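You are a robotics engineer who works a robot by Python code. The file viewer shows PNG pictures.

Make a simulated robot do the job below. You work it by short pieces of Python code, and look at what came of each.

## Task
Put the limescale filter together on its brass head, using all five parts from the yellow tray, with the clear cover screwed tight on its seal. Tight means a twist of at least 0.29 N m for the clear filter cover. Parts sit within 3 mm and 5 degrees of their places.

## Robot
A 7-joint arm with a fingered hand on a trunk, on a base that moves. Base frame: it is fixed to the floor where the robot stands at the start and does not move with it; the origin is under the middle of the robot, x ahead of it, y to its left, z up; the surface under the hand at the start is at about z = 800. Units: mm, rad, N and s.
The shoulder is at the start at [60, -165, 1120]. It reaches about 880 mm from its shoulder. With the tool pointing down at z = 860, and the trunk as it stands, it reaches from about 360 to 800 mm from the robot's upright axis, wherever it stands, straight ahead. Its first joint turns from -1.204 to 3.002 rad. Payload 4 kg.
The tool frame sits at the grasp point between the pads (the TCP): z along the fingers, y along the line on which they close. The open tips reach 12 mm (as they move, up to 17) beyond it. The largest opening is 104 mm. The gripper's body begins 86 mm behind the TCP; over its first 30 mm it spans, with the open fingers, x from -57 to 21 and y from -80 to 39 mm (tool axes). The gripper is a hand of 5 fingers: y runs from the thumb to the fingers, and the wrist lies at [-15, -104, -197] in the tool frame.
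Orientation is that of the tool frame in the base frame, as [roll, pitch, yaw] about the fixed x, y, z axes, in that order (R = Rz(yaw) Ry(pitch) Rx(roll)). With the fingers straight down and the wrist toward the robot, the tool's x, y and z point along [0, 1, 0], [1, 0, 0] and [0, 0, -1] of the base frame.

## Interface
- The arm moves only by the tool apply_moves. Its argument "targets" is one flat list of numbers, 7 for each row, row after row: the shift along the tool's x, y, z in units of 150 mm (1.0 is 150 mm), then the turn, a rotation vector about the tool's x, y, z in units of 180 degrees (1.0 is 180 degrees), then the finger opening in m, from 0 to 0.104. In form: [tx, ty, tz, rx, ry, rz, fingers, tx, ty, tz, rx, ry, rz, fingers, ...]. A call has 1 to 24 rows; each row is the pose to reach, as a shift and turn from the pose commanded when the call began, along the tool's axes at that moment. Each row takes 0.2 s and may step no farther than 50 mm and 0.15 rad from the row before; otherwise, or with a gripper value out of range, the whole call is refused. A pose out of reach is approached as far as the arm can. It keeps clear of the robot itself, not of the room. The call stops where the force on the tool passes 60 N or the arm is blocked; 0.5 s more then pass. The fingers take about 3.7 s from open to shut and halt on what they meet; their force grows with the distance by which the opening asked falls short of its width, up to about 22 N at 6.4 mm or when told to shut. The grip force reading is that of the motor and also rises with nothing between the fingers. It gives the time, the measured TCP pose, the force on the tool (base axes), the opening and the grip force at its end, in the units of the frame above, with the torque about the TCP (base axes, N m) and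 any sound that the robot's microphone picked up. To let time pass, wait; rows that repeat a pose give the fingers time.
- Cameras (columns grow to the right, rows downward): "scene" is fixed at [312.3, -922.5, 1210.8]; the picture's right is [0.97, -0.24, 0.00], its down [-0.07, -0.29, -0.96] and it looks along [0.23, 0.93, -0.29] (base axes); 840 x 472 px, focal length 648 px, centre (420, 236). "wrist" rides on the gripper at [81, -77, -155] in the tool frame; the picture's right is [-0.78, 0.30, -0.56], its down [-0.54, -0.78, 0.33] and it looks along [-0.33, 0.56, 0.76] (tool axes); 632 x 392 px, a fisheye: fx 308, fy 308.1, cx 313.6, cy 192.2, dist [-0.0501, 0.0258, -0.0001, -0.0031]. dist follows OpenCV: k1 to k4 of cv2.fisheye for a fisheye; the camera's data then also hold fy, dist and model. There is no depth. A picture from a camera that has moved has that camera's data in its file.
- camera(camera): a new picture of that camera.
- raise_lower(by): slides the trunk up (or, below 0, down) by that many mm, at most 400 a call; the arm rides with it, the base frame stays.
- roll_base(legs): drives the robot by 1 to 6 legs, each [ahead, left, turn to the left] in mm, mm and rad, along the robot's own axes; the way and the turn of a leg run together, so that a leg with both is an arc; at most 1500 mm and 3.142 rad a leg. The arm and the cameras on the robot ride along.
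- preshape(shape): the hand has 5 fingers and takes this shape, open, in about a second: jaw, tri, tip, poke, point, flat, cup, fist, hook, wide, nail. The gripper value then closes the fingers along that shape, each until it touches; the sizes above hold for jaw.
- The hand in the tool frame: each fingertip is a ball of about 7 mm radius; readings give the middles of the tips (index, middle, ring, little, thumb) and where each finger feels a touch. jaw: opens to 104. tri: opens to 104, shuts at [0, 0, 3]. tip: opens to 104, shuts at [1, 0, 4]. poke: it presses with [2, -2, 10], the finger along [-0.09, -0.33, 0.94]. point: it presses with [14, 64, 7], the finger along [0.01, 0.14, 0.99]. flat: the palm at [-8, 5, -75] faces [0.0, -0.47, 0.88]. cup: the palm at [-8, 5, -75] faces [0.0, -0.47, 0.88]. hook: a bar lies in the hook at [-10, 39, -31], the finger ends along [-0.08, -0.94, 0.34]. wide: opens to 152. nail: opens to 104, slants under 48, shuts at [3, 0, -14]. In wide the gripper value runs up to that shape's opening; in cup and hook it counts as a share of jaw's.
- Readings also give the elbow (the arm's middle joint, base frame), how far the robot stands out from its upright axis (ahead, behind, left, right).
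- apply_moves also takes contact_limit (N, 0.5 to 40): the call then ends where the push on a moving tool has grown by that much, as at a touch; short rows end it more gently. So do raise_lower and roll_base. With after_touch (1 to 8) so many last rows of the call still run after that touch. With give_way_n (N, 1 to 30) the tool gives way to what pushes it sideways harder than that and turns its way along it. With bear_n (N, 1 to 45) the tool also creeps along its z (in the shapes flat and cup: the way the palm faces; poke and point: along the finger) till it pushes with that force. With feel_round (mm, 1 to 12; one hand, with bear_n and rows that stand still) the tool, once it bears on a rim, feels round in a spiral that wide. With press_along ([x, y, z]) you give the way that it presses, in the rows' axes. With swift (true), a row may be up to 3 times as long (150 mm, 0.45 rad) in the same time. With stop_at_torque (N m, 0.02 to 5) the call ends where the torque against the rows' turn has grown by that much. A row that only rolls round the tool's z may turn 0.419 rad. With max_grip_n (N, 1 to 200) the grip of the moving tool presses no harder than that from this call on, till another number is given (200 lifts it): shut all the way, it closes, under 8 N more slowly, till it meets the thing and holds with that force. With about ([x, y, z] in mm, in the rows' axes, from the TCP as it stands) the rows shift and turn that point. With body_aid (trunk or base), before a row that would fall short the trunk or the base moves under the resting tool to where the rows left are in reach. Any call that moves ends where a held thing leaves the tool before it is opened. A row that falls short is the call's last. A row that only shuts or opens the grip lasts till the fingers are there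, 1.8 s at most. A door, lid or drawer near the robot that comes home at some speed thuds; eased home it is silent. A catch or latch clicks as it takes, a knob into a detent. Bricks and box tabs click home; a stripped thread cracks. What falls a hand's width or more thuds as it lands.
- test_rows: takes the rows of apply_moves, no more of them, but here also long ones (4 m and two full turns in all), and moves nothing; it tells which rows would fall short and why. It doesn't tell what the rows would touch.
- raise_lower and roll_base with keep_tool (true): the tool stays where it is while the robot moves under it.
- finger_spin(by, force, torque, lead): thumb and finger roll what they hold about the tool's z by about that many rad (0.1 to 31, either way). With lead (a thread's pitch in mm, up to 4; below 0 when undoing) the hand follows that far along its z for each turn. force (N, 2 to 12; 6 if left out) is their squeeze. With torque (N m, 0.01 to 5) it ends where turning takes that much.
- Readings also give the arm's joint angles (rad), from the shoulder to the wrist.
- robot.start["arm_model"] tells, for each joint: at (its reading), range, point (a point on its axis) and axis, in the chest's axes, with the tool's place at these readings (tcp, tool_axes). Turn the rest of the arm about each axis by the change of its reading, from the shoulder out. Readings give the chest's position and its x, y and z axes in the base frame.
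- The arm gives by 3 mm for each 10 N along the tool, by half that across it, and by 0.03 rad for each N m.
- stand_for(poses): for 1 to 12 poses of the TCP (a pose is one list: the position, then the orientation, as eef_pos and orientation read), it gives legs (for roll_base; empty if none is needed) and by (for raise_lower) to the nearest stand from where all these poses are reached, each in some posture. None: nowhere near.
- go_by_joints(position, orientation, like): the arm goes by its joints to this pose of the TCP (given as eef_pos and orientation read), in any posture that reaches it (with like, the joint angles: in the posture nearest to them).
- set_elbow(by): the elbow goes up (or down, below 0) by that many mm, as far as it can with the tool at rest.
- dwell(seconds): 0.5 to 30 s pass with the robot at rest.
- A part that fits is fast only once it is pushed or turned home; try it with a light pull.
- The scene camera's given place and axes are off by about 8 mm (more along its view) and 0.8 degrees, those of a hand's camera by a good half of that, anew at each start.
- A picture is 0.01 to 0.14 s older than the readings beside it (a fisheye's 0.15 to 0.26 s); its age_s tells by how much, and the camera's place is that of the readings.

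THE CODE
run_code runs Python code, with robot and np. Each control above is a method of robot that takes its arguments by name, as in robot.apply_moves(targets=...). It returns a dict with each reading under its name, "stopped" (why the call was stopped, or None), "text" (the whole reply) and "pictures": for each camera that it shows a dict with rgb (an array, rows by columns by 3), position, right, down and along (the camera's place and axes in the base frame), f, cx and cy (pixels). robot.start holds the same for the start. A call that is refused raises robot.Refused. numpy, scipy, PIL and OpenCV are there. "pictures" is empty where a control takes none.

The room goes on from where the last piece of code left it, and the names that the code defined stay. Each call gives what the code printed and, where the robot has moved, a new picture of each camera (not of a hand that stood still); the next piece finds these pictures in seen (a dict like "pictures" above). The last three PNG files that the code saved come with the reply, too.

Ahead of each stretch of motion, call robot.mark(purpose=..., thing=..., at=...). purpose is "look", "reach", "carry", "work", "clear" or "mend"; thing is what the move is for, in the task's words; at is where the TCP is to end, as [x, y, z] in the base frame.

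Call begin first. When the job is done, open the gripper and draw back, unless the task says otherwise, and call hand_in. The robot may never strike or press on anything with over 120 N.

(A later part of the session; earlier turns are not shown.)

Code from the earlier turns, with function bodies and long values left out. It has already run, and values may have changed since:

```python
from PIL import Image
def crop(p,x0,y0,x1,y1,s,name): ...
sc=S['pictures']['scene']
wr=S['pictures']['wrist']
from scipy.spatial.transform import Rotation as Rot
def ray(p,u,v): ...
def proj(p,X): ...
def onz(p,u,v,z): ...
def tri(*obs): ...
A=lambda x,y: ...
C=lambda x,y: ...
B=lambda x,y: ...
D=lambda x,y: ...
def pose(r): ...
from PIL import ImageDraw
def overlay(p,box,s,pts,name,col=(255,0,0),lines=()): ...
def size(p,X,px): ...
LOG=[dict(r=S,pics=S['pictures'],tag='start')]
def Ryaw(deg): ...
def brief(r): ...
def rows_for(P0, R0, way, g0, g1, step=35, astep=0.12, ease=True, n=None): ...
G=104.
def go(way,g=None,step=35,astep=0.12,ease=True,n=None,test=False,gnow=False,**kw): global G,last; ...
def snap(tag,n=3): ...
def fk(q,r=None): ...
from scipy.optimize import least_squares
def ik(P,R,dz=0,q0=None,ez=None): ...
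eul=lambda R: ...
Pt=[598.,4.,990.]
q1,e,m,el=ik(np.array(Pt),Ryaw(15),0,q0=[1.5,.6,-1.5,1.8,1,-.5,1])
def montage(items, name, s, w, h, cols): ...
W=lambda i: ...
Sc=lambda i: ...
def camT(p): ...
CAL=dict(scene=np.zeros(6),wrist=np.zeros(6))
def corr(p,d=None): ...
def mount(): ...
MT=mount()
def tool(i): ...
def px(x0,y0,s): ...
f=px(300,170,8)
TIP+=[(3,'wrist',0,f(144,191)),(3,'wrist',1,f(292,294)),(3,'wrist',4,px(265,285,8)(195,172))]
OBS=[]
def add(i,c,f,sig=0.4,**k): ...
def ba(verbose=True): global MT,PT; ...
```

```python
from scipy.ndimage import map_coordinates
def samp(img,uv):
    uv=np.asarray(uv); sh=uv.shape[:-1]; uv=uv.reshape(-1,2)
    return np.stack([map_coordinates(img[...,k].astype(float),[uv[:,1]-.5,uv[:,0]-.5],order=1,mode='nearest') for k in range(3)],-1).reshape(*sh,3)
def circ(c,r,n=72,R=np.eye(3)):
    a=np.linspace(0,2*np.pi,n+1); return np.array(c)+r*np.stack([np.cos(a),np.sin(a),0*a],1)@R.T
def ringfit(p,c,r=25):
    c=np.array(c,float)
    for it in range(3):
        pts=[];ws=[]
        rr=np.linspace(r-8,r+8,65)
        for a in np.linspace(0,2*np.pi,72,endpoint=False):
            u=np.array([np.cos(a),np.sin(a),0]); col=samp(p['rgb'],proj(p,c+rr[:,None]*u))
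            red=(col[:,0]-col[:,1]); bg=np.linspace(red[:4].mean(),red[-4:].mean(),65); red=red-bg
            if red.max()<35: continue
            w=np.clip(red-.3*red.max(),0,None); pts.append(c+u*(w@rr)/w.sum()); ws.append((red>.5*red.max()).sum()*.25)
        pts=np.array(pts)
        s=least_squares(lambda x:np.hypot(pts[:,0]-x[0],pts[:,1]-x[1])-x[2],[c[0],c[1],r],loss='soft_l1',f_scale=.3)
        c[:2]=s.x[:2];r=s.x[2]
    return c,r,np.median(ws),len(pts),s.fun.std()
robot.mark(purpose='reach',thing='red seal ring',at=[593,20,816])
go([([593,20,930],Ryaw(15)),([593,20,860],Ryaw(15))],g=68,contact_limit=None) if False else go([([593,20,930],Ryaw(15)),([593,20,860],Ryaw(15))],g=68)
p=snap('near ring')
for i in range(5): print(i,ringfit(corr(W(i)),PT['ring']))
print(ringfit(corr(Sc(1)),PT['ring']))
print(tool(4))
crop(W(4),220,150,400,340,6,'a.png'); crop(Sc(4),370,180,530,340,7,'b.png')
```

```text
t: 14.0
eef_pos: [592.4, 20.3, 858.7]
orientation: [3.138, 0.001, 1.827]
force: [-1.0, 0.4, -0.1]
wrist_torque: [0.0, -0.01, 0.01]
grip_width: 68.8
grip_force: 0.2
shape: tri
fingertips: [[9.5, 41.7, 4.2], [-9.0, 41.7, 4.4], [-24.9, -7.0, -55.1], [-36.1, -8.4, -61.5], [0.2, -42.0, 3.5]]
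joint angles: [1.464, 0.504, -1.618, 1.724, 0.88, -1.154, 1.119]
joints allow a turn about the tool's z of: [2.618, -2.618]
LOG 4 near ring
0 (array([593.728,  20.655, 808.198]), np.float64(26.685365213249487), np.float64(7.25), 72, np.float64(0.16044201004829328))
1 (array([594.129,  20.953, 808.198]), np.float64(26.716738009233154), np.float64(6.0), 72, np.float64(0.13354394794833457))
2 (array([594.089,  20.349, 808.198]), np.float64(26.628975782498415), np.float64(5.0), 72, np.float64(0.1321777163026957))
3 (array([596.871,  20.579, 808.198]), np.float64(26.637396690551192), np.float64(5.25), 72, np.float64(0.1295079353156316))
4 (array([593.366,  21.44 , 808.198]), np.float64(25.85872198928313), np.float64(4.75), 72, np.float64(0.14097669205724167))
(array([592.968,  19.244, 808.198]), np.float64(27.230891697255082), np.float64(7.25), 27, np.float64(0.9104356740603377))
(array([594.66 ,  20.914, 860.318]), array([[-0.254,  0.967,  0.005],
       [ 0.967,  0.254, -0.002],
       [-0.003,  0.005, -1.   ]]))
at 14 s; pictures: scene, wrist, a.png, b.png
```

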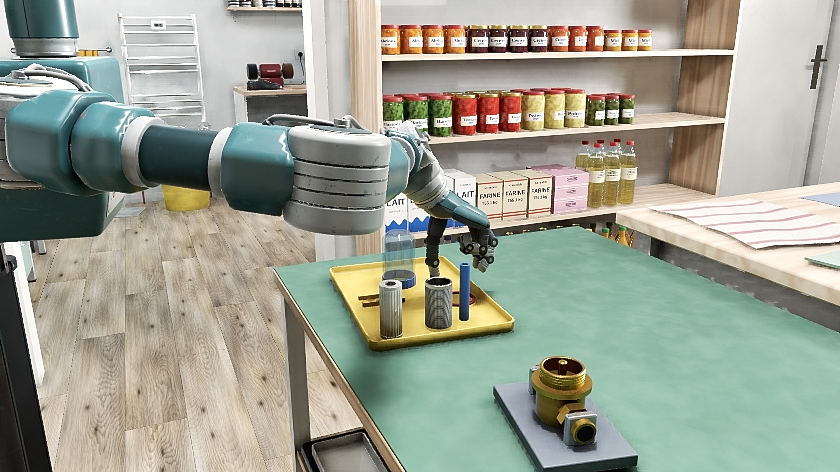

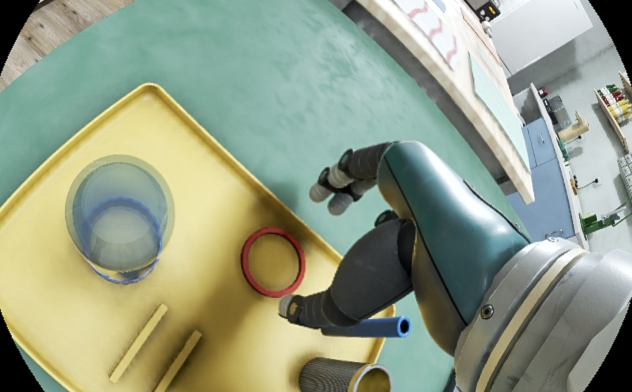

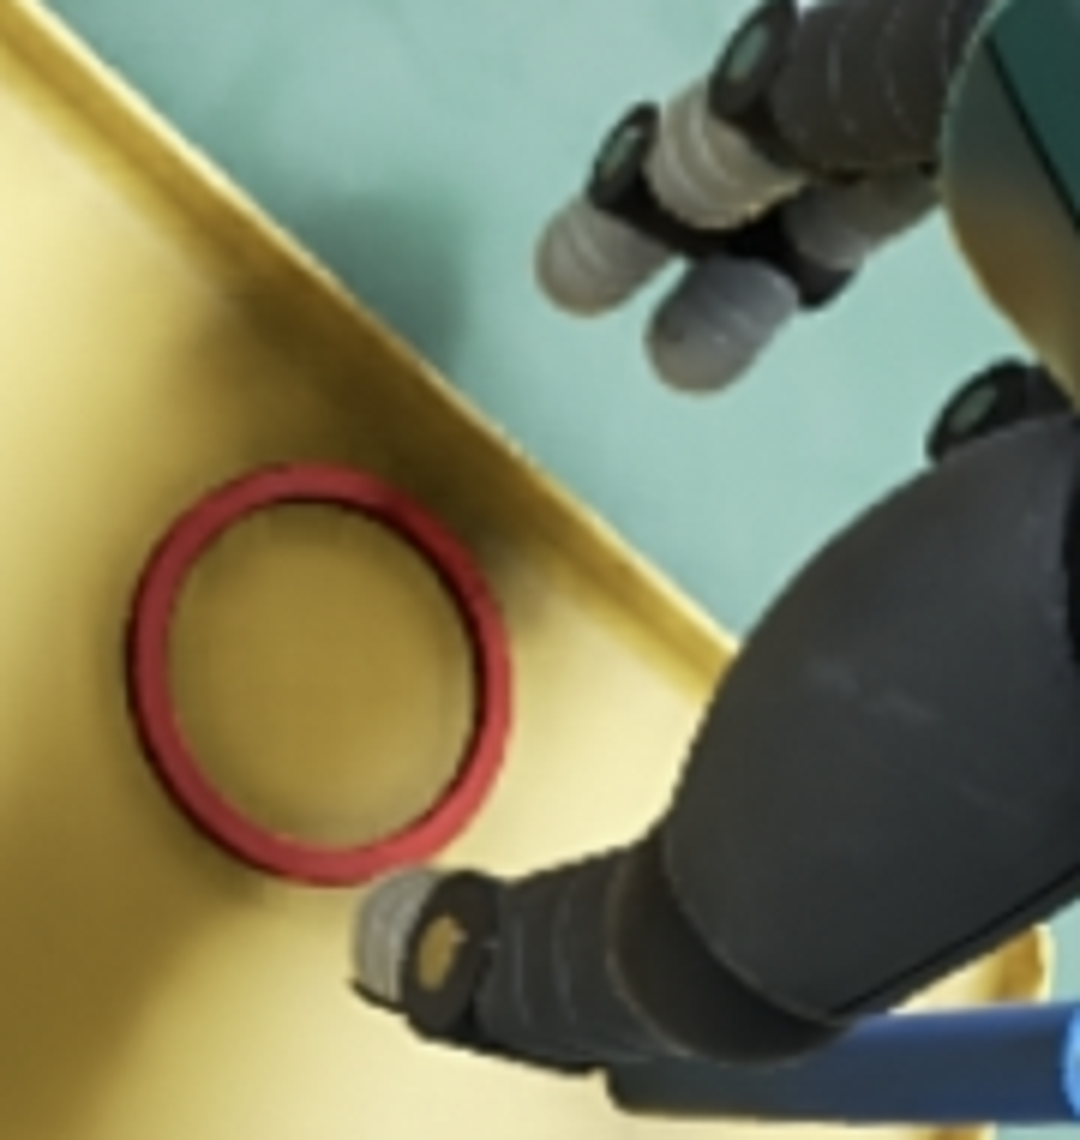

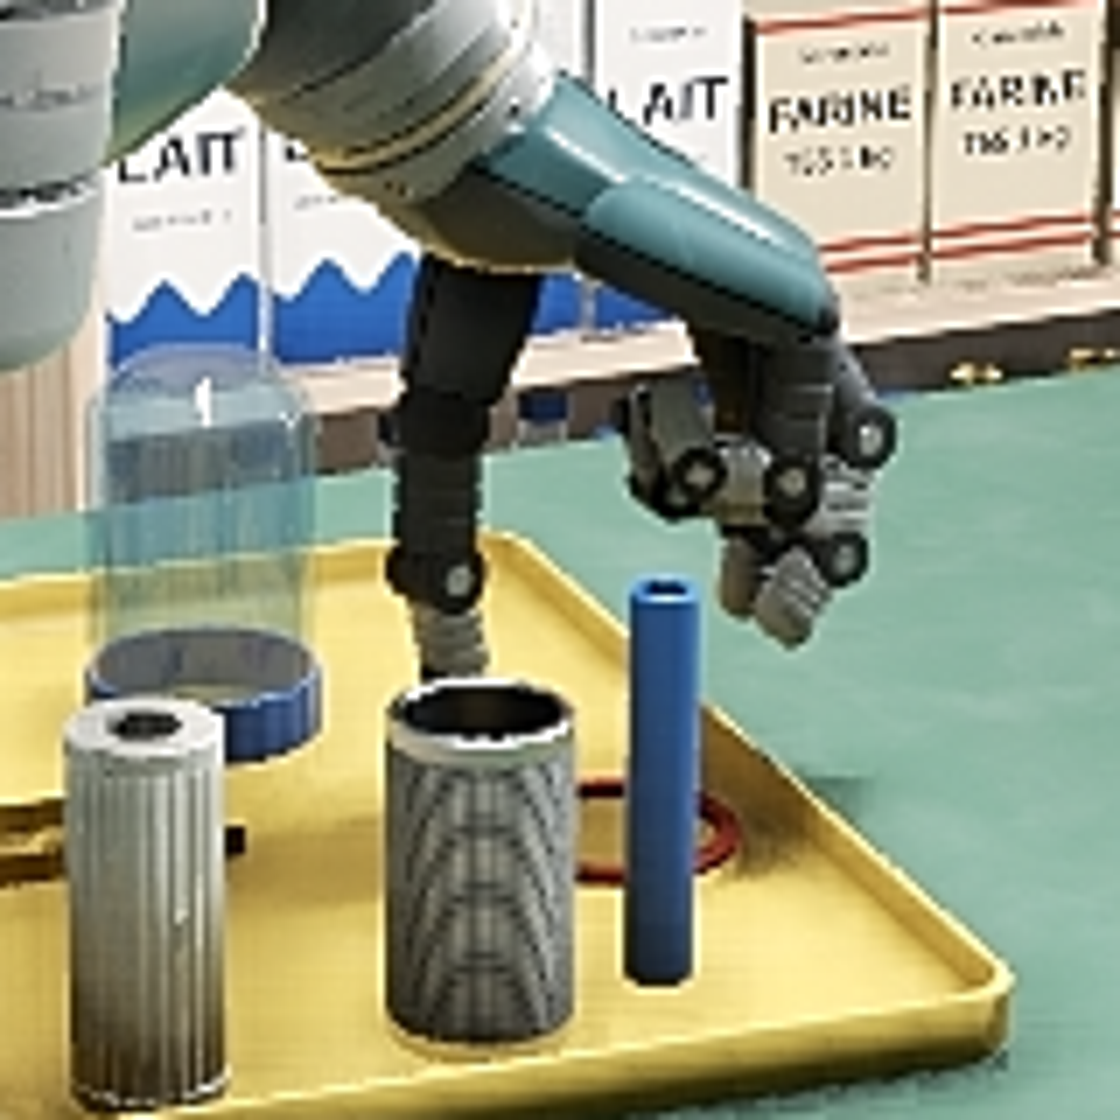

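```python
import time
time.sleep(1.0)
p=snap('near ring b')
print(tool(5)); print(ringfit(corr(W(5)),PT['ring']))
for k in range(3):
    q=robot.camera(camera='wrist')['pictures']['wrist']; print(q['position'],q['along'],q['age_s'],ringfit(corr(q),PT['ring'])[:2])
def topview(p,c,half,z,s=8):
    n=int(2*half*s); a=(np.arange(n)+.5)/s-half
    X=np.stack([c[0]-a[:,None]+0*a[None],c[1]-a[None]+0*a[:,None],np.full((n,n),z)],-1)
    im=Image.fromarray(samp(p['rgb'],proj(p,X.reshape(-1,3)).reshape(n,n,2)).astype(np.uint8))
    d=ImageDraw.Draw(im)
    for v in range(int(np.ceil((c[0]-half)/10))*10,int(c[0]+half),10):
        y=(c[0]+half-v)*s; d.line((0,y,12,y),fill=(0,0,255)); d.text((14,y-5),str(v),fill=(0,0,255))
        for w in range(int(np.ceil((c[1]-half)/10))*10,int(c[1]+half),10):
            x=(c[1]+half-w)*s; d.ellipse((x-1,y-1,x+1,y+1),fill=(0,0,255))
    for w in range(int(np.ceil((c[1]-half)/10))*10,int(c[1]+half),10):
        x=(c[1]+half-w)*s; d.text((x-8,2),str(w),fill=(0,0,255))
    return im
topview(corr(W(5)),[595,10],70,806,7).save('a.png')
topview(corr(W(1)),[595,10],70,806,7).save('b.png')
```

```text
LOG 5 near ring b
(array([594.66 ,  20.914, 860.318]), array([[-0.254,  0.967,  0.005],
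       [ 0.967,  0.254, -0.002],
       [-0.003,  0.005, -1.   ]]))
(array([593.365,  21.44 , 808.198]), np.float64(25.860070155073586), np.float64(4.75), 72, np.float64(0.13980607061911254))
[ 497.6   79.3 1013.5] [ 0.627 -0.183 -0.757] 0.232 (array([593.361,  21.437, 808.198]), np.float64(25.857685326003516))
[ 497.6   79.3 1013.5] [ 0.627 -0.183 -0.757] 0.232 (array([593.365,  21.442, 808.198]), np.float64(25.863268322535852))
[ 497.6   79.3 1013.5] [ 0.627 -0.183 -0.757] 0.232 (array([593.367,  21.436, 808.198]), np.float64(25.860416037952046))
at 14 s; pictures: a.png, b.png
```

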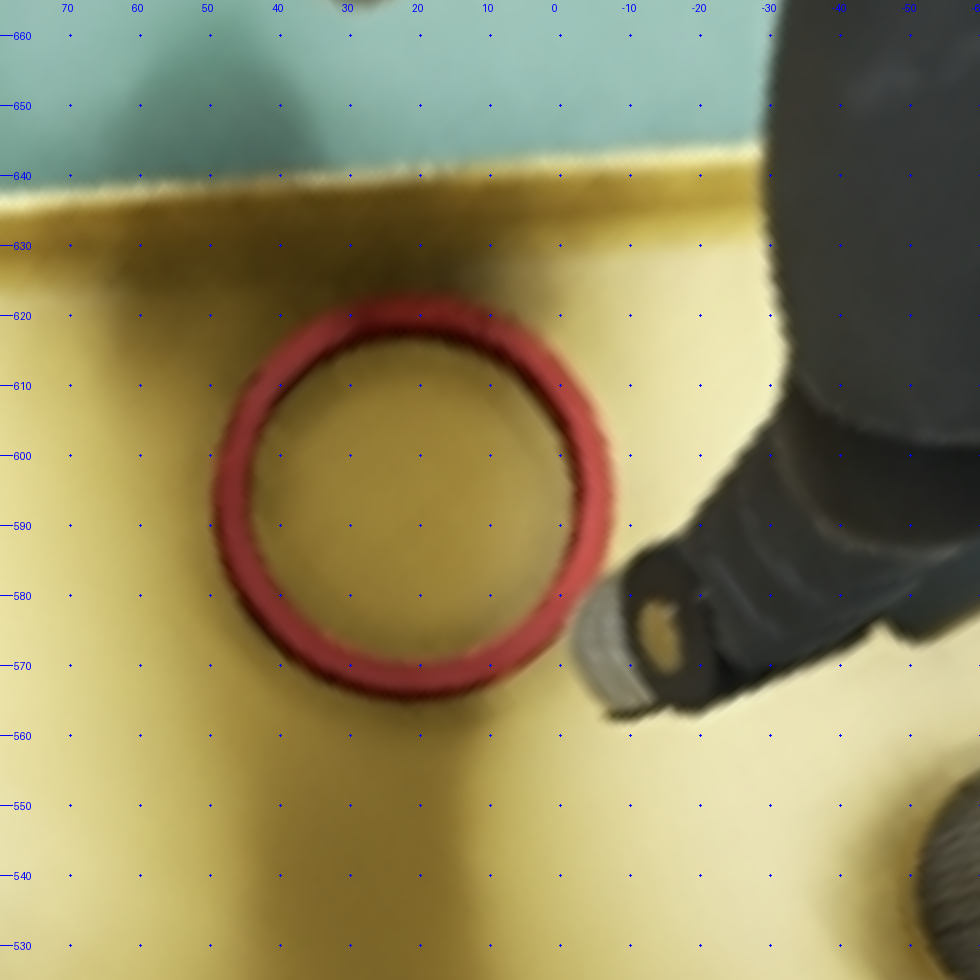

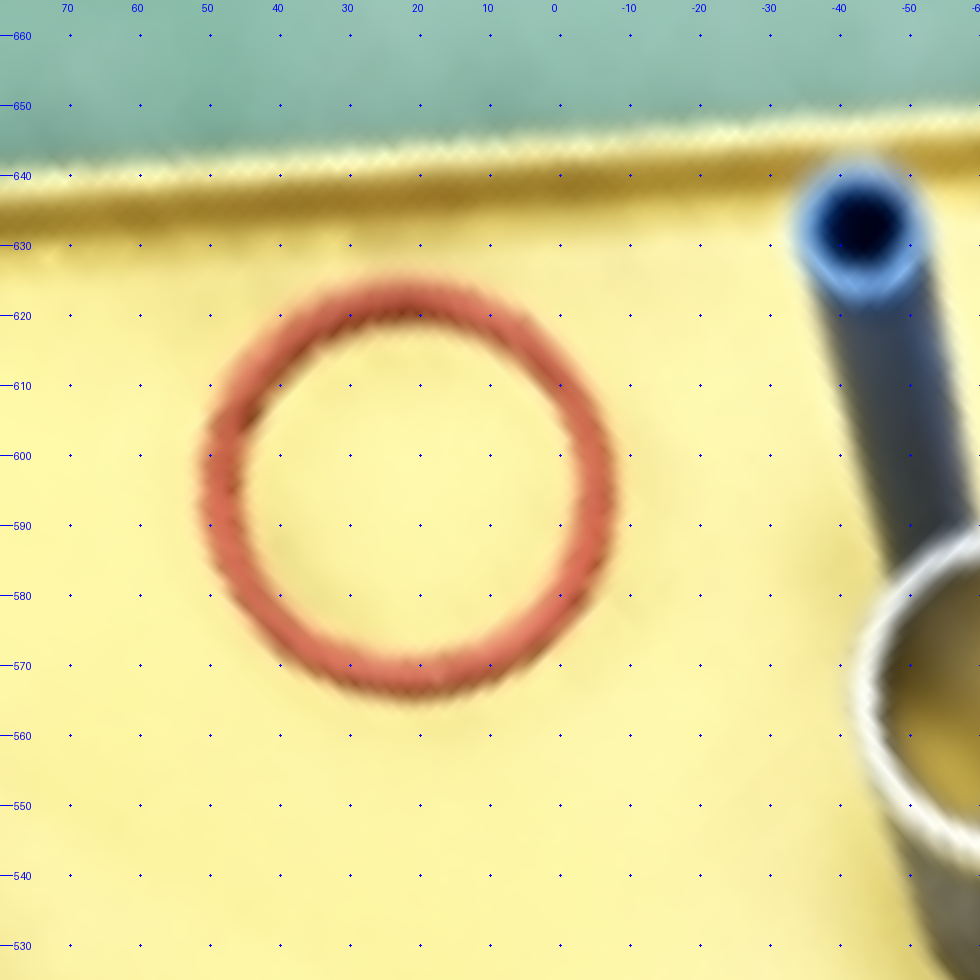

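```python
last=robot.dwell(seconds=0.5); brief(last)
LOG.pop(); LOG.pop()
p=snap('near ring settled')
print(tool(4)); print(ringfit(corr(W(4)),PT['ring']))
crop(W(4),90,270,430,392,4,'a.png')
```

```text
t: 14.5
eef_pos: [592.3, 20.2, 858.9]
orientation: [3.138, 0.001, 1.827]
force: [0.4, 1.1, -0.2]
mean force: [-0.11, 0.28, -0.06]
wrist_torque: [0.02, 0.0, 0.0]
grip_width: 68.8
grip_force: 0.0
shape: tri
fingertips: [[9.5, 41.7, 4.2], [-9.0, 41.7, 4.4], [-24.9, -7.0, -55.1], [-36.1, -8.4, -61.5], [0.2, -42.0, 3.5]]
joint angles: [1.464, 0.504, -1.618, 1.724, 0.88, -1.154, 1.119]
LOG 4 near ring settled
(array([594.521,  20.793, 860.401]), array([[-0.253,  0.967,  0.005],
       [ 0.967,  0.253, -0.001],
       [-0.003,  0.005, -1.   ]]))
(array([596.149,  20.155, 808.198]), np.float64(26.628696970468496), np.float64(4.75), 72, np.float64(0.16305399578255916))
at 15 s; pictures: scene, wrist, a.png
```

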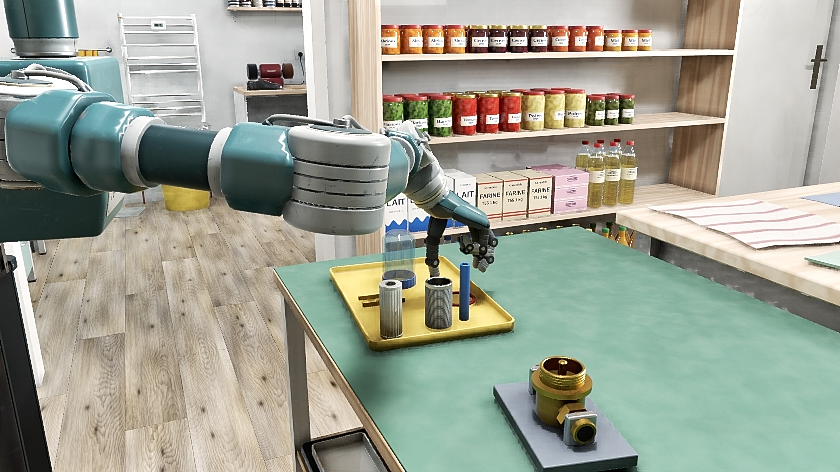

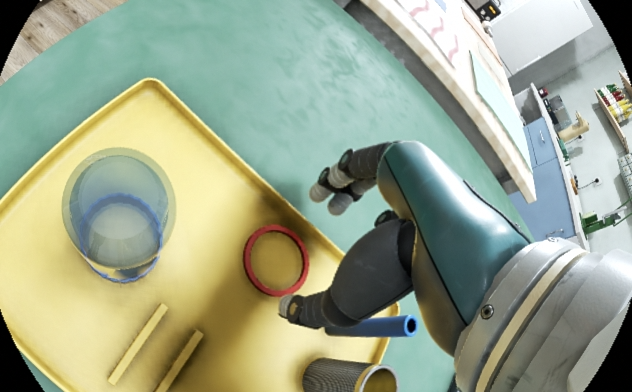

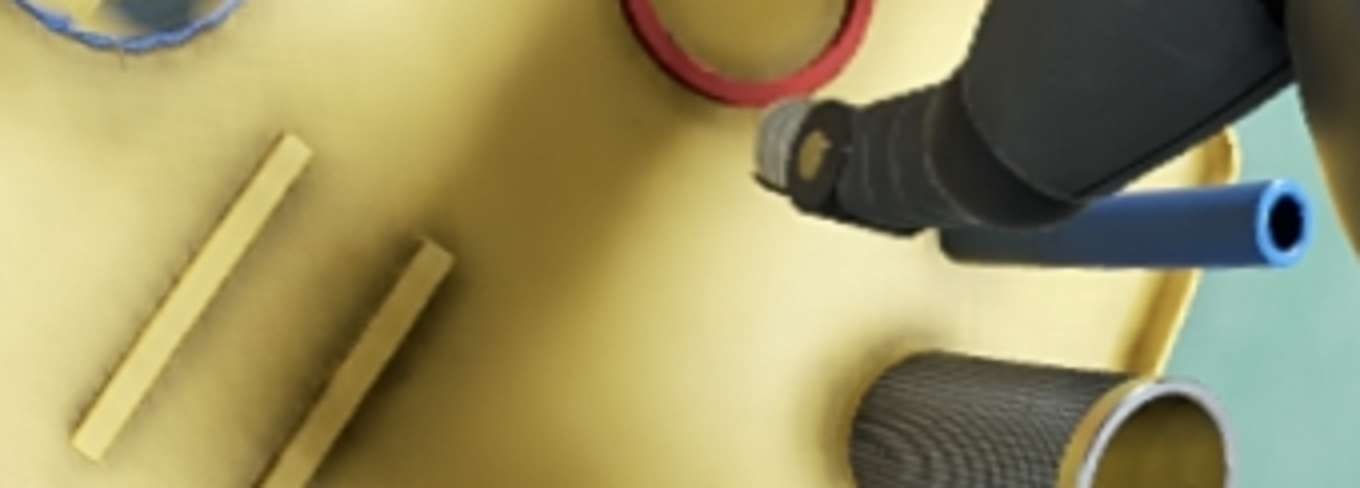

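```python
def look(tag,wait=0.5):
    global last
    if wait: last=robot.dwell(seconds=wait); print('settled',last['eef_pos'],last['orientation'],last.get('mean force'))
    p=snap(tag); P,R=tool(len(LOG)-1); print('cam-derived',P,Rot.from_matrix(R).as_euler('xyz')); return p
r=go([([595,20,836],Ryaw(65)),([595,20,817],Ryaw(65))],g=62,test=True)
if 'every row' in r['text']:
    go([([595,20,836],Ryaw(65))],g=62)
    p=look('over ring')
    print(ringfit(corr(p['wrist']),PT['ring']))
    crop(p['wrist'],230,150,430,392,5,'a.png'); crop(p['scene'],370,200,530,345,7,'b.png')
```

```text
every row is in reach
fingertips at the last pose, as now bent (base frame): [[605.0, 61.0, 814.0], [621.0, 53.0, 814.0], [615.0, 2.0, 873.0], [625.0, -3.0, 880.0], [578.0, -19.0, 815.0]]
t: 16.8
eef_pos: [595.8, 19.1, 835.4]
orientation: [3.142, -0.001, 2.705]
force: [0.3, 0.6, -0.4]
wrist_torque: [0.0, -0.03, 0.0]
grip_width: 62.1
grip_force: 0.0
shape: tri
fingertips: [[8.7, 37.9, 4.1], [-8.9, 38.0, 3.8], [-24.8, -7.2, -56.6], [-36.1, -8.4, -61.5], [-0.1, -38.5, 3.7]]
joint angles: [1.421, 0.543, -1.597, 1.471, 1.614, -0.826, -0.271]
joints allow a turn about the tool's z of: [3.316, -1.571]
settled [595.8, 19.2, 835.4] [3.142, -0.001, 2.703] [-0.04, 0.02, -0.13]
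LOG 5 over ring
cam-derived [596.127  20.633 837.172] [-3.141 -0.002  2.703]
(array([594.659,  21.782, 808.198]), np.float64(26.657780054358614), np.float64(4.75), 70, np.float64(0.2950348888342401))
at 17 s; pictures: scene, wrist, a.png, b.png
```

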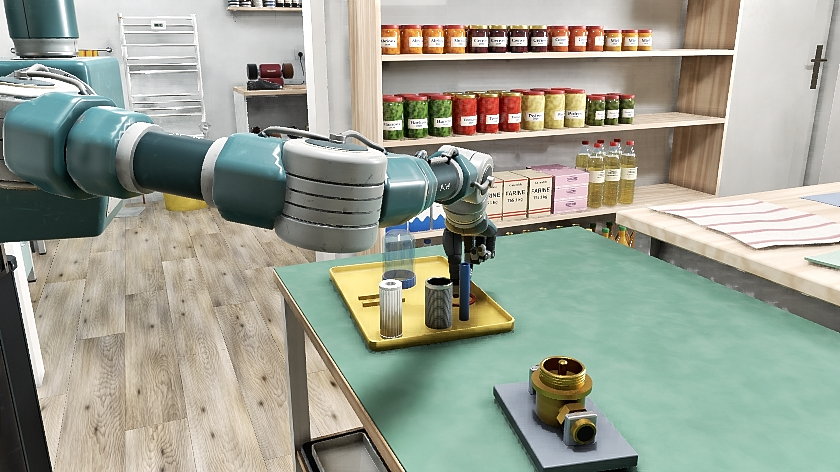

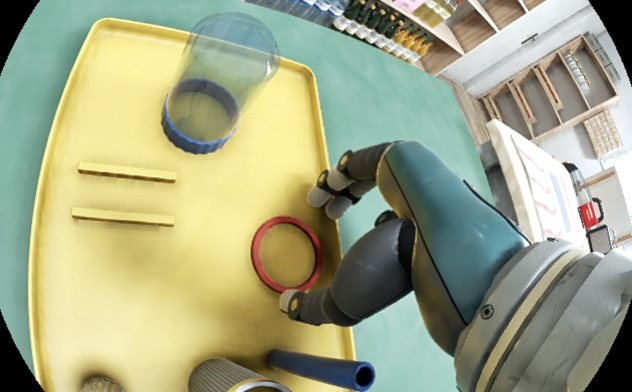

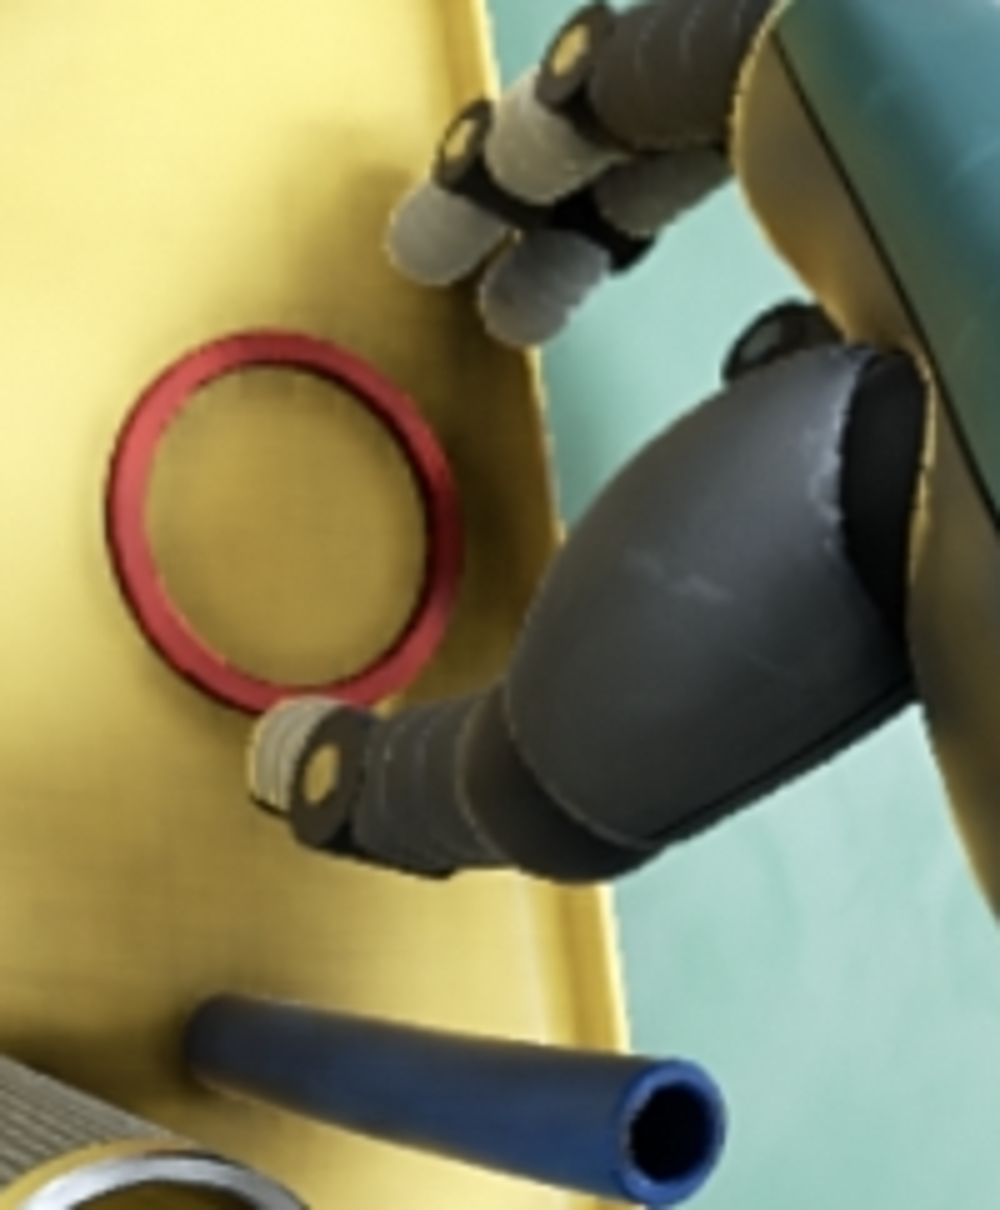

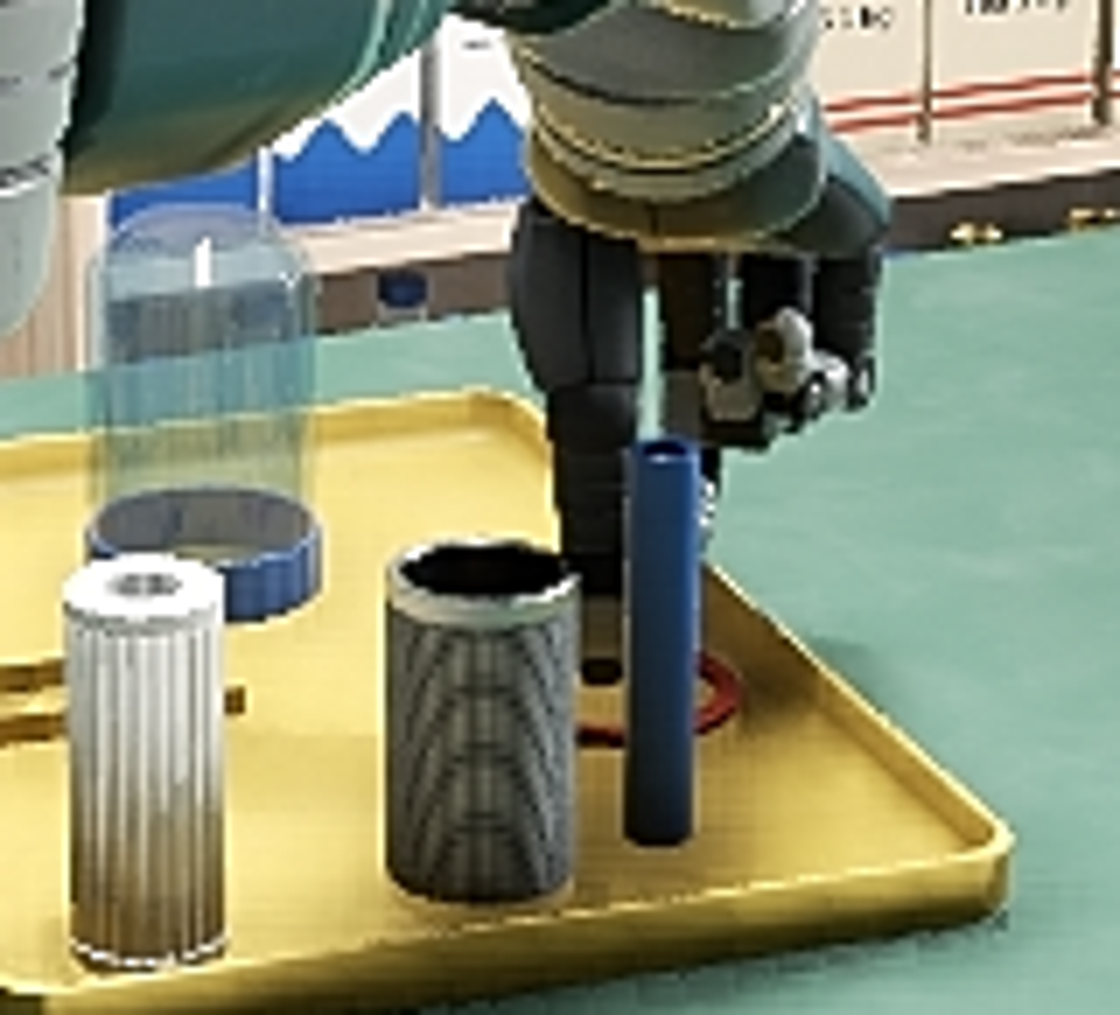

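```python
add(4,'wrist',px(90,270,4),tube=(1285,223),r1a=(300,143),r1b=(85,452),r2a=(439,249))
add(5,'wrist',px(230,150,5),tube=(671,1132))
OBS[:]=[o for o in OBS if o[0]!='ring' and not(o[2]=='scene' and o[0].startswith('r') and o[0]!='rim')]
for i in range(6):
    c=corr(W(i)); OBS.append(('ring',i,'wrist',tuple(proj(c,ringfit(c,PT['ring'])[0])[0]),0.25))
f=px(230,150,5);TIP+=[(5,'wrist',0,f(433,239)),(5,'wrist',1,f(523,300))]
TIP+=[(4,'scene',1,px(370,180,7)(785,615))]
def ba(verbose=False):
    global PT,MT,POSE,MOUNT
    MT=mount()
    names=sorted({o[0] for o in OBS})
    X0=[tri(*[(corr(LOG[o[1]]['pics'][o[2]]),*o[3]) for o in OBS if o[0]==n])[0] for n in names]
    N=len(LOG); n3=3*len(names)
    rd=[pose(L['r']) for L in LOG]; cd=[camT(L['pics']['wrist']) for L in LOG]
    Rc0=MT[1].T; t0=np.array([81,-77,-155.])
    def unpack(x):
        g=x[12:18]; tg=t0+g[:3]; Rg=Rc0@Rot.from_rotvec(g[3:]).as_matrix()
        tt=tg+Rg@x[6:9]; Rt=Rg@Rot.from_rotvec(x[9:12]).as_matrix()
        dp=x[18+n3:].reshape(N,6); dR=Rot.from_rotvec(dp[:,3:]).as_matrix()
        ps=[(rd[i][0]+dp[i,:3],rd[i][1]@dR[i]) for i in range(N)]
        return tg,Rg,tt,Rt,dp,ps
    def res(x):
        tg,Rg,tt,Rt,dp,ps=unpack(x); X=dict(zip(names,x[18:18+n3].reshape(-1,3)))
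        scn=corr(sc,dict(scene=x[:6])); cs=[]
        for P,R in ps:
            Rm=R@Rt; cs.append(dict(wr,position=P+R@tt,right=Rm[:,0],down=Rm[:,1],along=Rm[:,2]))
        cam=lambda i,c: scn if c=='scene' else cs[i]
        e=[(proj(cam(i,c),X[n])[0]-uv)/(s*(3 if(c=='wrist' and i in(1,2)) else 1)) for n,i,c,uv,s in OBS]
        e+=[(proj(cam(i,c),ps[i][0]+ps[i][1]@np.array(LOG[i]['r']['fingertips'][k]))[0]-uv)/((1.5 if k==4 else 1.0) if c=='wrist' else 0.7) for (i,c,k,uv) in TIP]
        e+=[x[:3]/[9,9,15],x[3:6]/.012,x[6:9]/[4,4,8],x[9:12]/.007,x[12:15]/.3,x[15:18]/.01]
        e+=[(dp[:,:3]/.5).ravel(),(dp[:,3:]/.002).ravel()]
        e+=[(ps[i][0]+ps[i][1]@tg-cd[i][0])/.5 for i in range(N)]
        e+=[Rot.from_matrix([cd[i][1].T@ps[i][1]@Rg for i in range(N)]).as_rotvec().ravel()/.002]
        return np.concatenate(e)
    s=least_squares(res,np.r_[CAL['scene'],CAL['wrist'],np.zeros(6),np.ravel(X0),np.zeros(6*N)],x_scale='jac',loss='soft_l1',f_scale=2)
    CAL['scene']=s.x[:6];CAL['wrist']=s.x[6:12];PT=dict(zip(names,s.x[18:18+n3].reshape(-1,3)))
    tg,Rg,tt,Rt,dp,POSE=unpack(s.x); MOUNT=(tt,Rt)
    sd=np.sqrt(np.diag(np.linalg.inv(s.jac.T@s.jac)))
    print(CAL,sd[:12],tg,tt)
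    for j,n in enumerate(names): print(n,PT[n].round(1),sd[18+3*j:21+3*j].round(1))
    e=s.fun[:2*(len(OBS)+len(TIP))].reshape(-1,2); print('rms',np.sqrt((e**2).mean()),'last pose',POSE[-1][0],dp[-1])
    for o,r in zip(OBS+TIP,e):
        if np.abs(r).max()>1.6: print(o[:3],r.round(1))
def wcam(p,PR=None):
    P,R=PR if PR is not None else (np.zeros(3),np.eye(3))
    Rm=R@MOUNT[1]; return dict(p,position=P+R@MOUNT[0],right=Rm[:,0],down=Rm[:,1],along=Rm[:,2])
WC=lambda i:wcam(W(i),POSE[i])
ba()
print('ring in tool',POSE[5][1].T@(PT['ring']-POSE[5][0]))
topview(WC(5),[595,20],60,806,8).save('a.png')
```

```text
{'scene': array([-13.67 ,  -1.091,   2.442,   0.004,  -0.002,   0.004]), 'wrist': array([  0.719,  -1.431, -12.059,   0.003,  -0.005,   0.   ])} [1.549 1.65  2.539 0.002 0.002 0.003 0.607 0.756 0.804 0.003 0.002 0.002] [  80.834  -77.288 -154.706] [  85.067  -82.675 -164.759]
cart [463.  -84.6 884.7] [0.6 0.9 0.9]
mesh [535.8 -72.5 875.7] [0.6 0.7 0.8]
p1 [ 548.8 -271.2  815.2] [1.  0.9 1.2]
p2 [ 542.  -428.3  815.8] [1.3 0.9 1.4]
p3 [ 639.9 -433.1  815.8] [1.5 1.  1.5]
pin [ 594.6 -352.   883.1] [1.1 0.8 1.2]
r1a [506.3  63.8 808. ] [0.6 0.6 1.5]
r1b [437.5  58.9 811.3] [0.7 0.7 1.3]
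r2a [508.4  33.8 808.2] [0.6 0.6 1.4]
r2b [439.8  28.7 810.6] [0.8 1.1 2. ]
rim [ 594.5 -352.3  877.3] [1.1 0.8 1.2]
ring [594.2  19.8 806.7] [0.5 0.4 0.9]
tube [580.5 -55.8 893.1] [0.5 0.5 0.6]
rms 0.47875337940419627 last pose [595.816  19.071 835.682] [ 0.016 -0.129  0.282  0.     0.001  0.001]
(0, 'wrist', 0) [0.6 1.7]
ring in tool [ 1.748  0.004 29.   ]
at 17 s; pictures: a.png
```

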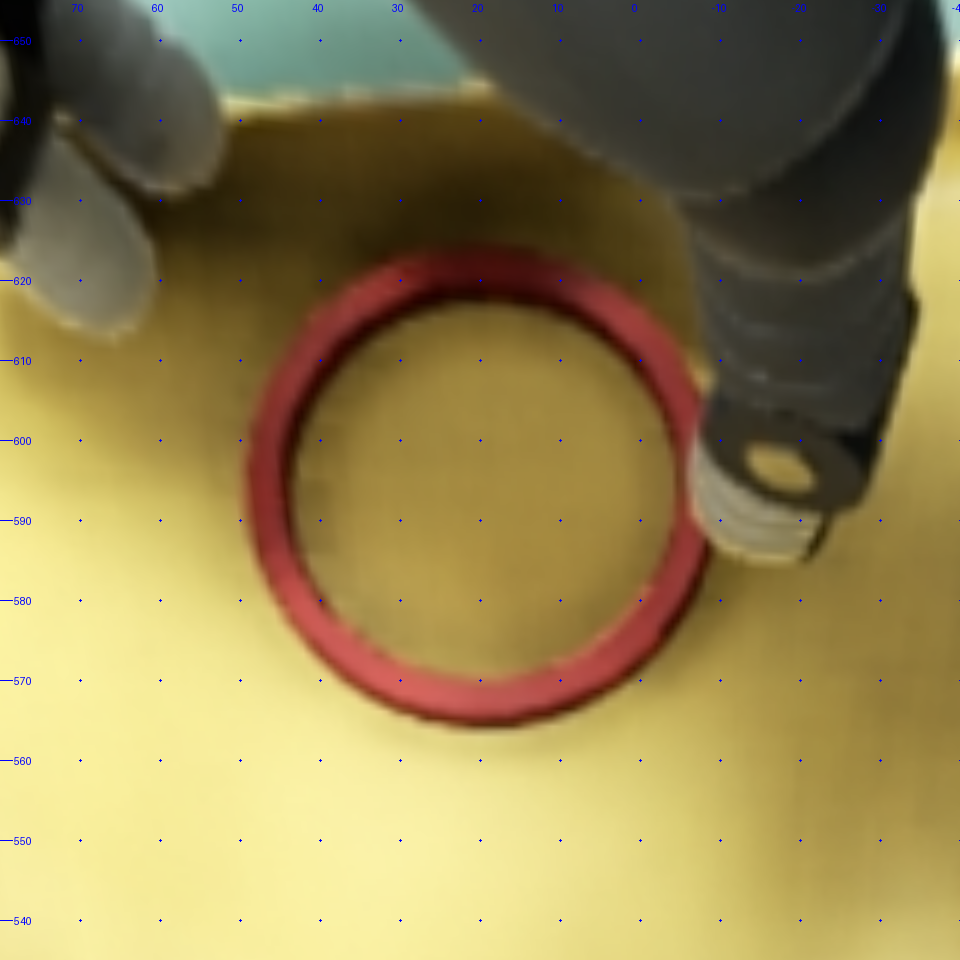

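```python
def rel(steps,g=None,**kw):
    # steps: list of (dx,dy,dz[,rx,ry,rz]) in tool axes, mm and rad, from the call's start
    global last,G
    if g is not None: G=g
    rows=[]
    for s in steps:
        s=list(s)+[0]*(6-len(s)); rows+=[s[0]/150,s[1]/150,s[2]/150,s[3]/np.pi,s[4]/np.pi,s[5]/np.pi,G/1000]
    last=robot.apply_moves(targets=[float(a) for a in rows],**kw); brief(last); return last
rel([(1,0,5),(1.7,0,10),(1.7,0,14),(1.7,0,16.5)]+[(1.7,0,z) for z in np.arange(17.5,25,0.8)],contact_limit=2.0)
p=look('ring touch')
c=ringfit(wcam(p['wrist']),[0,0,last['eef_pos'][2]-806.7]); print(c)
crop(p['wrist'],240,160,400,330,6,'a.png')
```

```text
t: 20.3
eef_pos: [594.1, 20.6, 816.8]
orientation: [3.142, -0.001, 2.703]
force: [0.0, -1.4, 0.8]
wrist_torque: [0.07, -0.03, -0.01]
grip_width: 62.1
grip_force: 0.0
shape: tri
fingertips: [[8.7, 37.9, 4.1], [-8.9, 38.0, 3.8], [-24.8, -7.2, -56.6], [-36.1, -8.4, -61.5], [-0.1, -38.5, 3.7]]
touch: [-, [-12.5, 38.2, 12.2], -, -, -]
joint angles: [1.386, 0.538, -1.602, 1.459, 1.588, -0.798, -0.272]
joints allow a turn about the tool's z of: [3.316, -1.571]
stopped in row 12: the force on the tool changed by as much as was asked; the commanded pose now lies on the row's line, as far along as the tool got
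settled [594.0, 20.7, 816.7] [3.14, -0.001, 2.703] [0.54, -0.39, 1.44]
LOG 6 ring touch
cam-derived [593.858  21.367 815.405] [-3.14  -0.003  2.7  ]
(array([-0.677,  0.319, 10.   ]), np.float64(27.038219763168826), np.float64(5.0), 72, np.float64(0.2908528250723214))
at 21 s; pictures: scene, wrist, a.png
```

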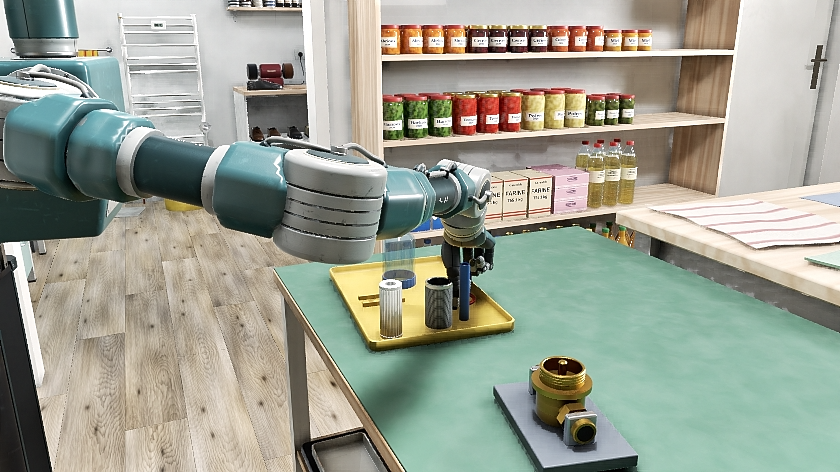

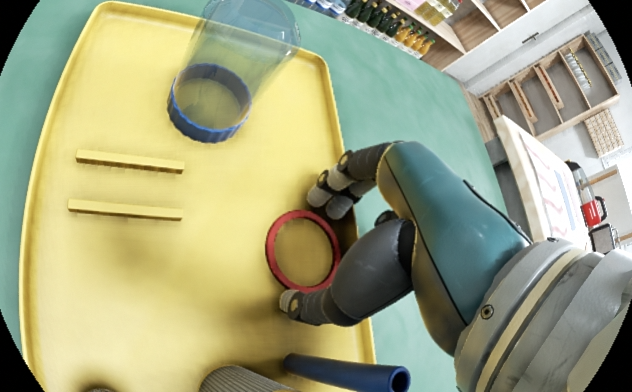

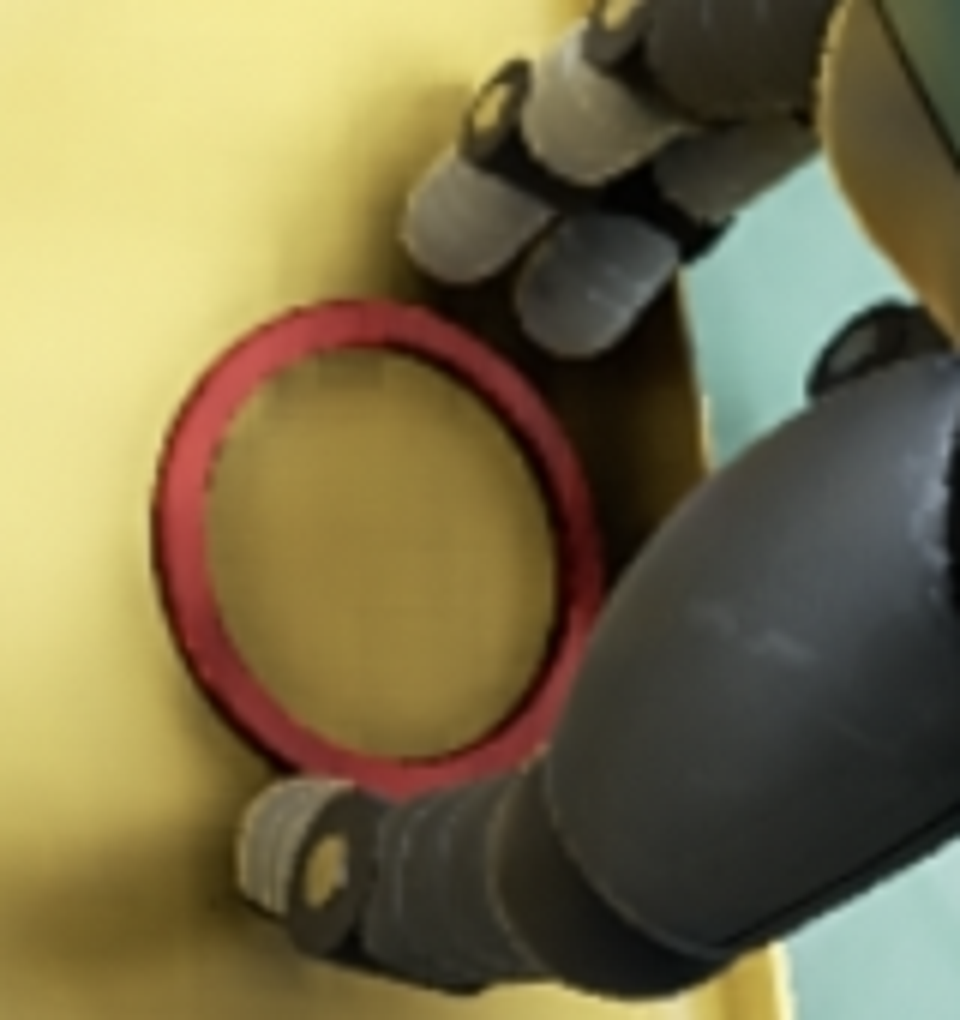

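```python
rel([(0,0,0)]*4,g=0,max_grip_n=6,bear_n=3)
p=snap('ring gripped')
crop(p['wrist'],240,160,400,330,6,'a.png')
```

```text
t: 22.8
eef_pos: [594.1, 20.8, 817.2]
orientation: [3.142, -0.003, 2.703]
force: [-1.0, 1.1, 2.3]
mean force: [-0.71, -0.05, 3.77]
wrist_torque: [0.01, 0.03, 0.01]
grip_width: 46.9
grip_force: 5.2
shape: tri
fingertips: [[8.6, 31.2, 3.5], [-9.8, 30.9, 4.1], [-25.2, -5.7, -62.5], [-36.6, -7.2, -68.0], [0.2, -30.9, 3.5]]
touch: [[7.3, 27.2, 7.5], [-6.3, 27.5, 9.1], -, -, [0.1, -29.0, 8.4]]
joint angles: [1.386, 0.536, -1.6, 1.457, 1.59, -0.801, -0.274]
joints allow a turn about the tool's z of: [3.316, -1.571]
LOG 7 ring gripped
at 23 s; pictures: scene, wrist, a.png
```

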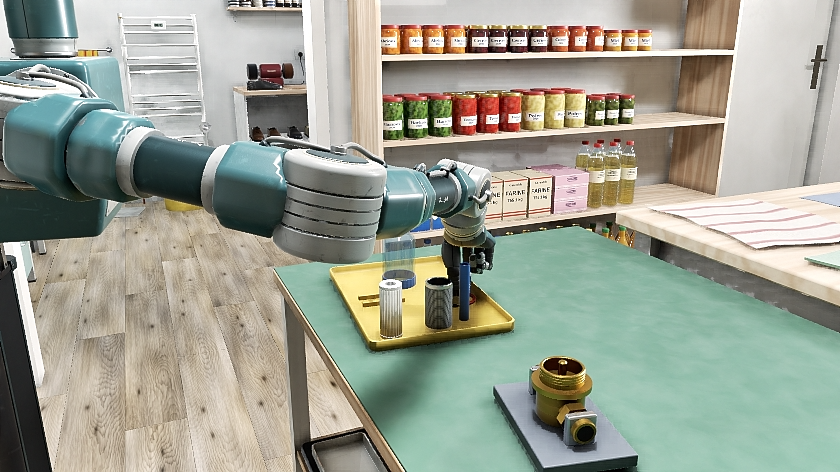

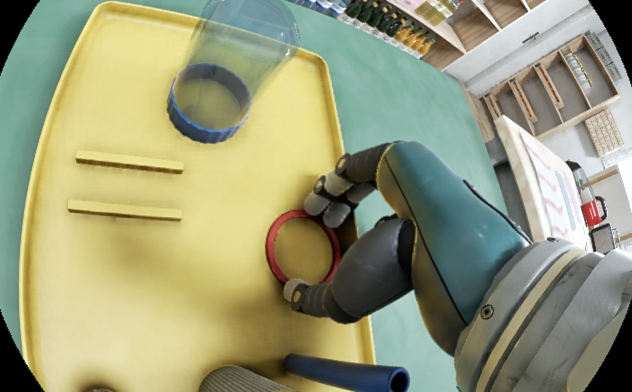

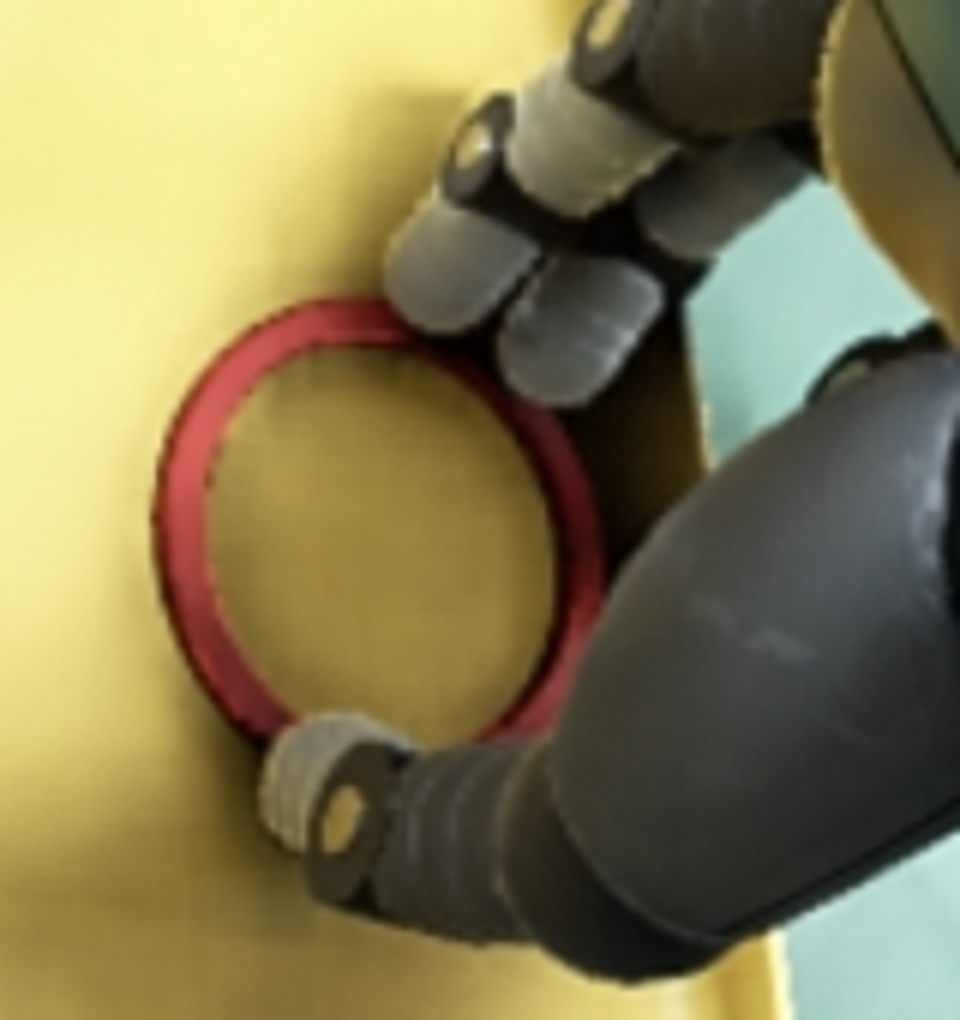

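```python
robot.mark(purpose='carry',thing='red seal ring',at=[594,-352,875])
rel([(0,0,-2),(0,0,-5),(0,0,-10),(0,0,-16)])
p=look('ring lifted')
for z in (9,25): print(ringfit(wcam(p['wrist']),[0,0,z]))
crop(p['wrist'],240,160,400,330,6,'a.png')
```

```text
t: 23.9
eef_pos: [594.7, 19.2, 831.6]
orientation: [3.142, -0.001, 2.703]
force: [-0.3, 0.9, 0.0]
wrist_torque: [0.01, 0.02, -0.01]
grip_width: 32.4
grip_force: 0.1
shape: tri
fingertips: [[8.8, 22.9, 3.4], [-8.7, 22.5, 4.3], [-24.8, -6.6, -57.6], [-36.1, -7.7, -63.5], [0.3, -22.3, 2.7]]
joint angles: [1.405, 0.543, -1.588, 1.475, 1.593, -0.826, -0.26]
joints allow a turn about the tool's z of: [3.491, -1.571]
stopped in row 4: the held thing left the tool; the commanded pose is now the measured one
settled [594.8, 19.1, 831.7] [3.142, -0.001, 2.703] [-0.18, 0.08, 0.31]
LOG 8 ring lifted
cam-derived [593.886  19.759 831.471] [-3.141 -0.003  2.703]
(array([ 8.177, -7.162,  9.   ]), np.float64(24.904464742672747), np.float64(4.75), 47, np.float64(0.29290562957012495))
(array([ 1.101, -0.208, 25.   ]), np.float64(27.195148126061635), np.float64(5.0), 47, np.float64(0.31714713590663957))
at 25 s; pictures: scene, wrist, a.png
```

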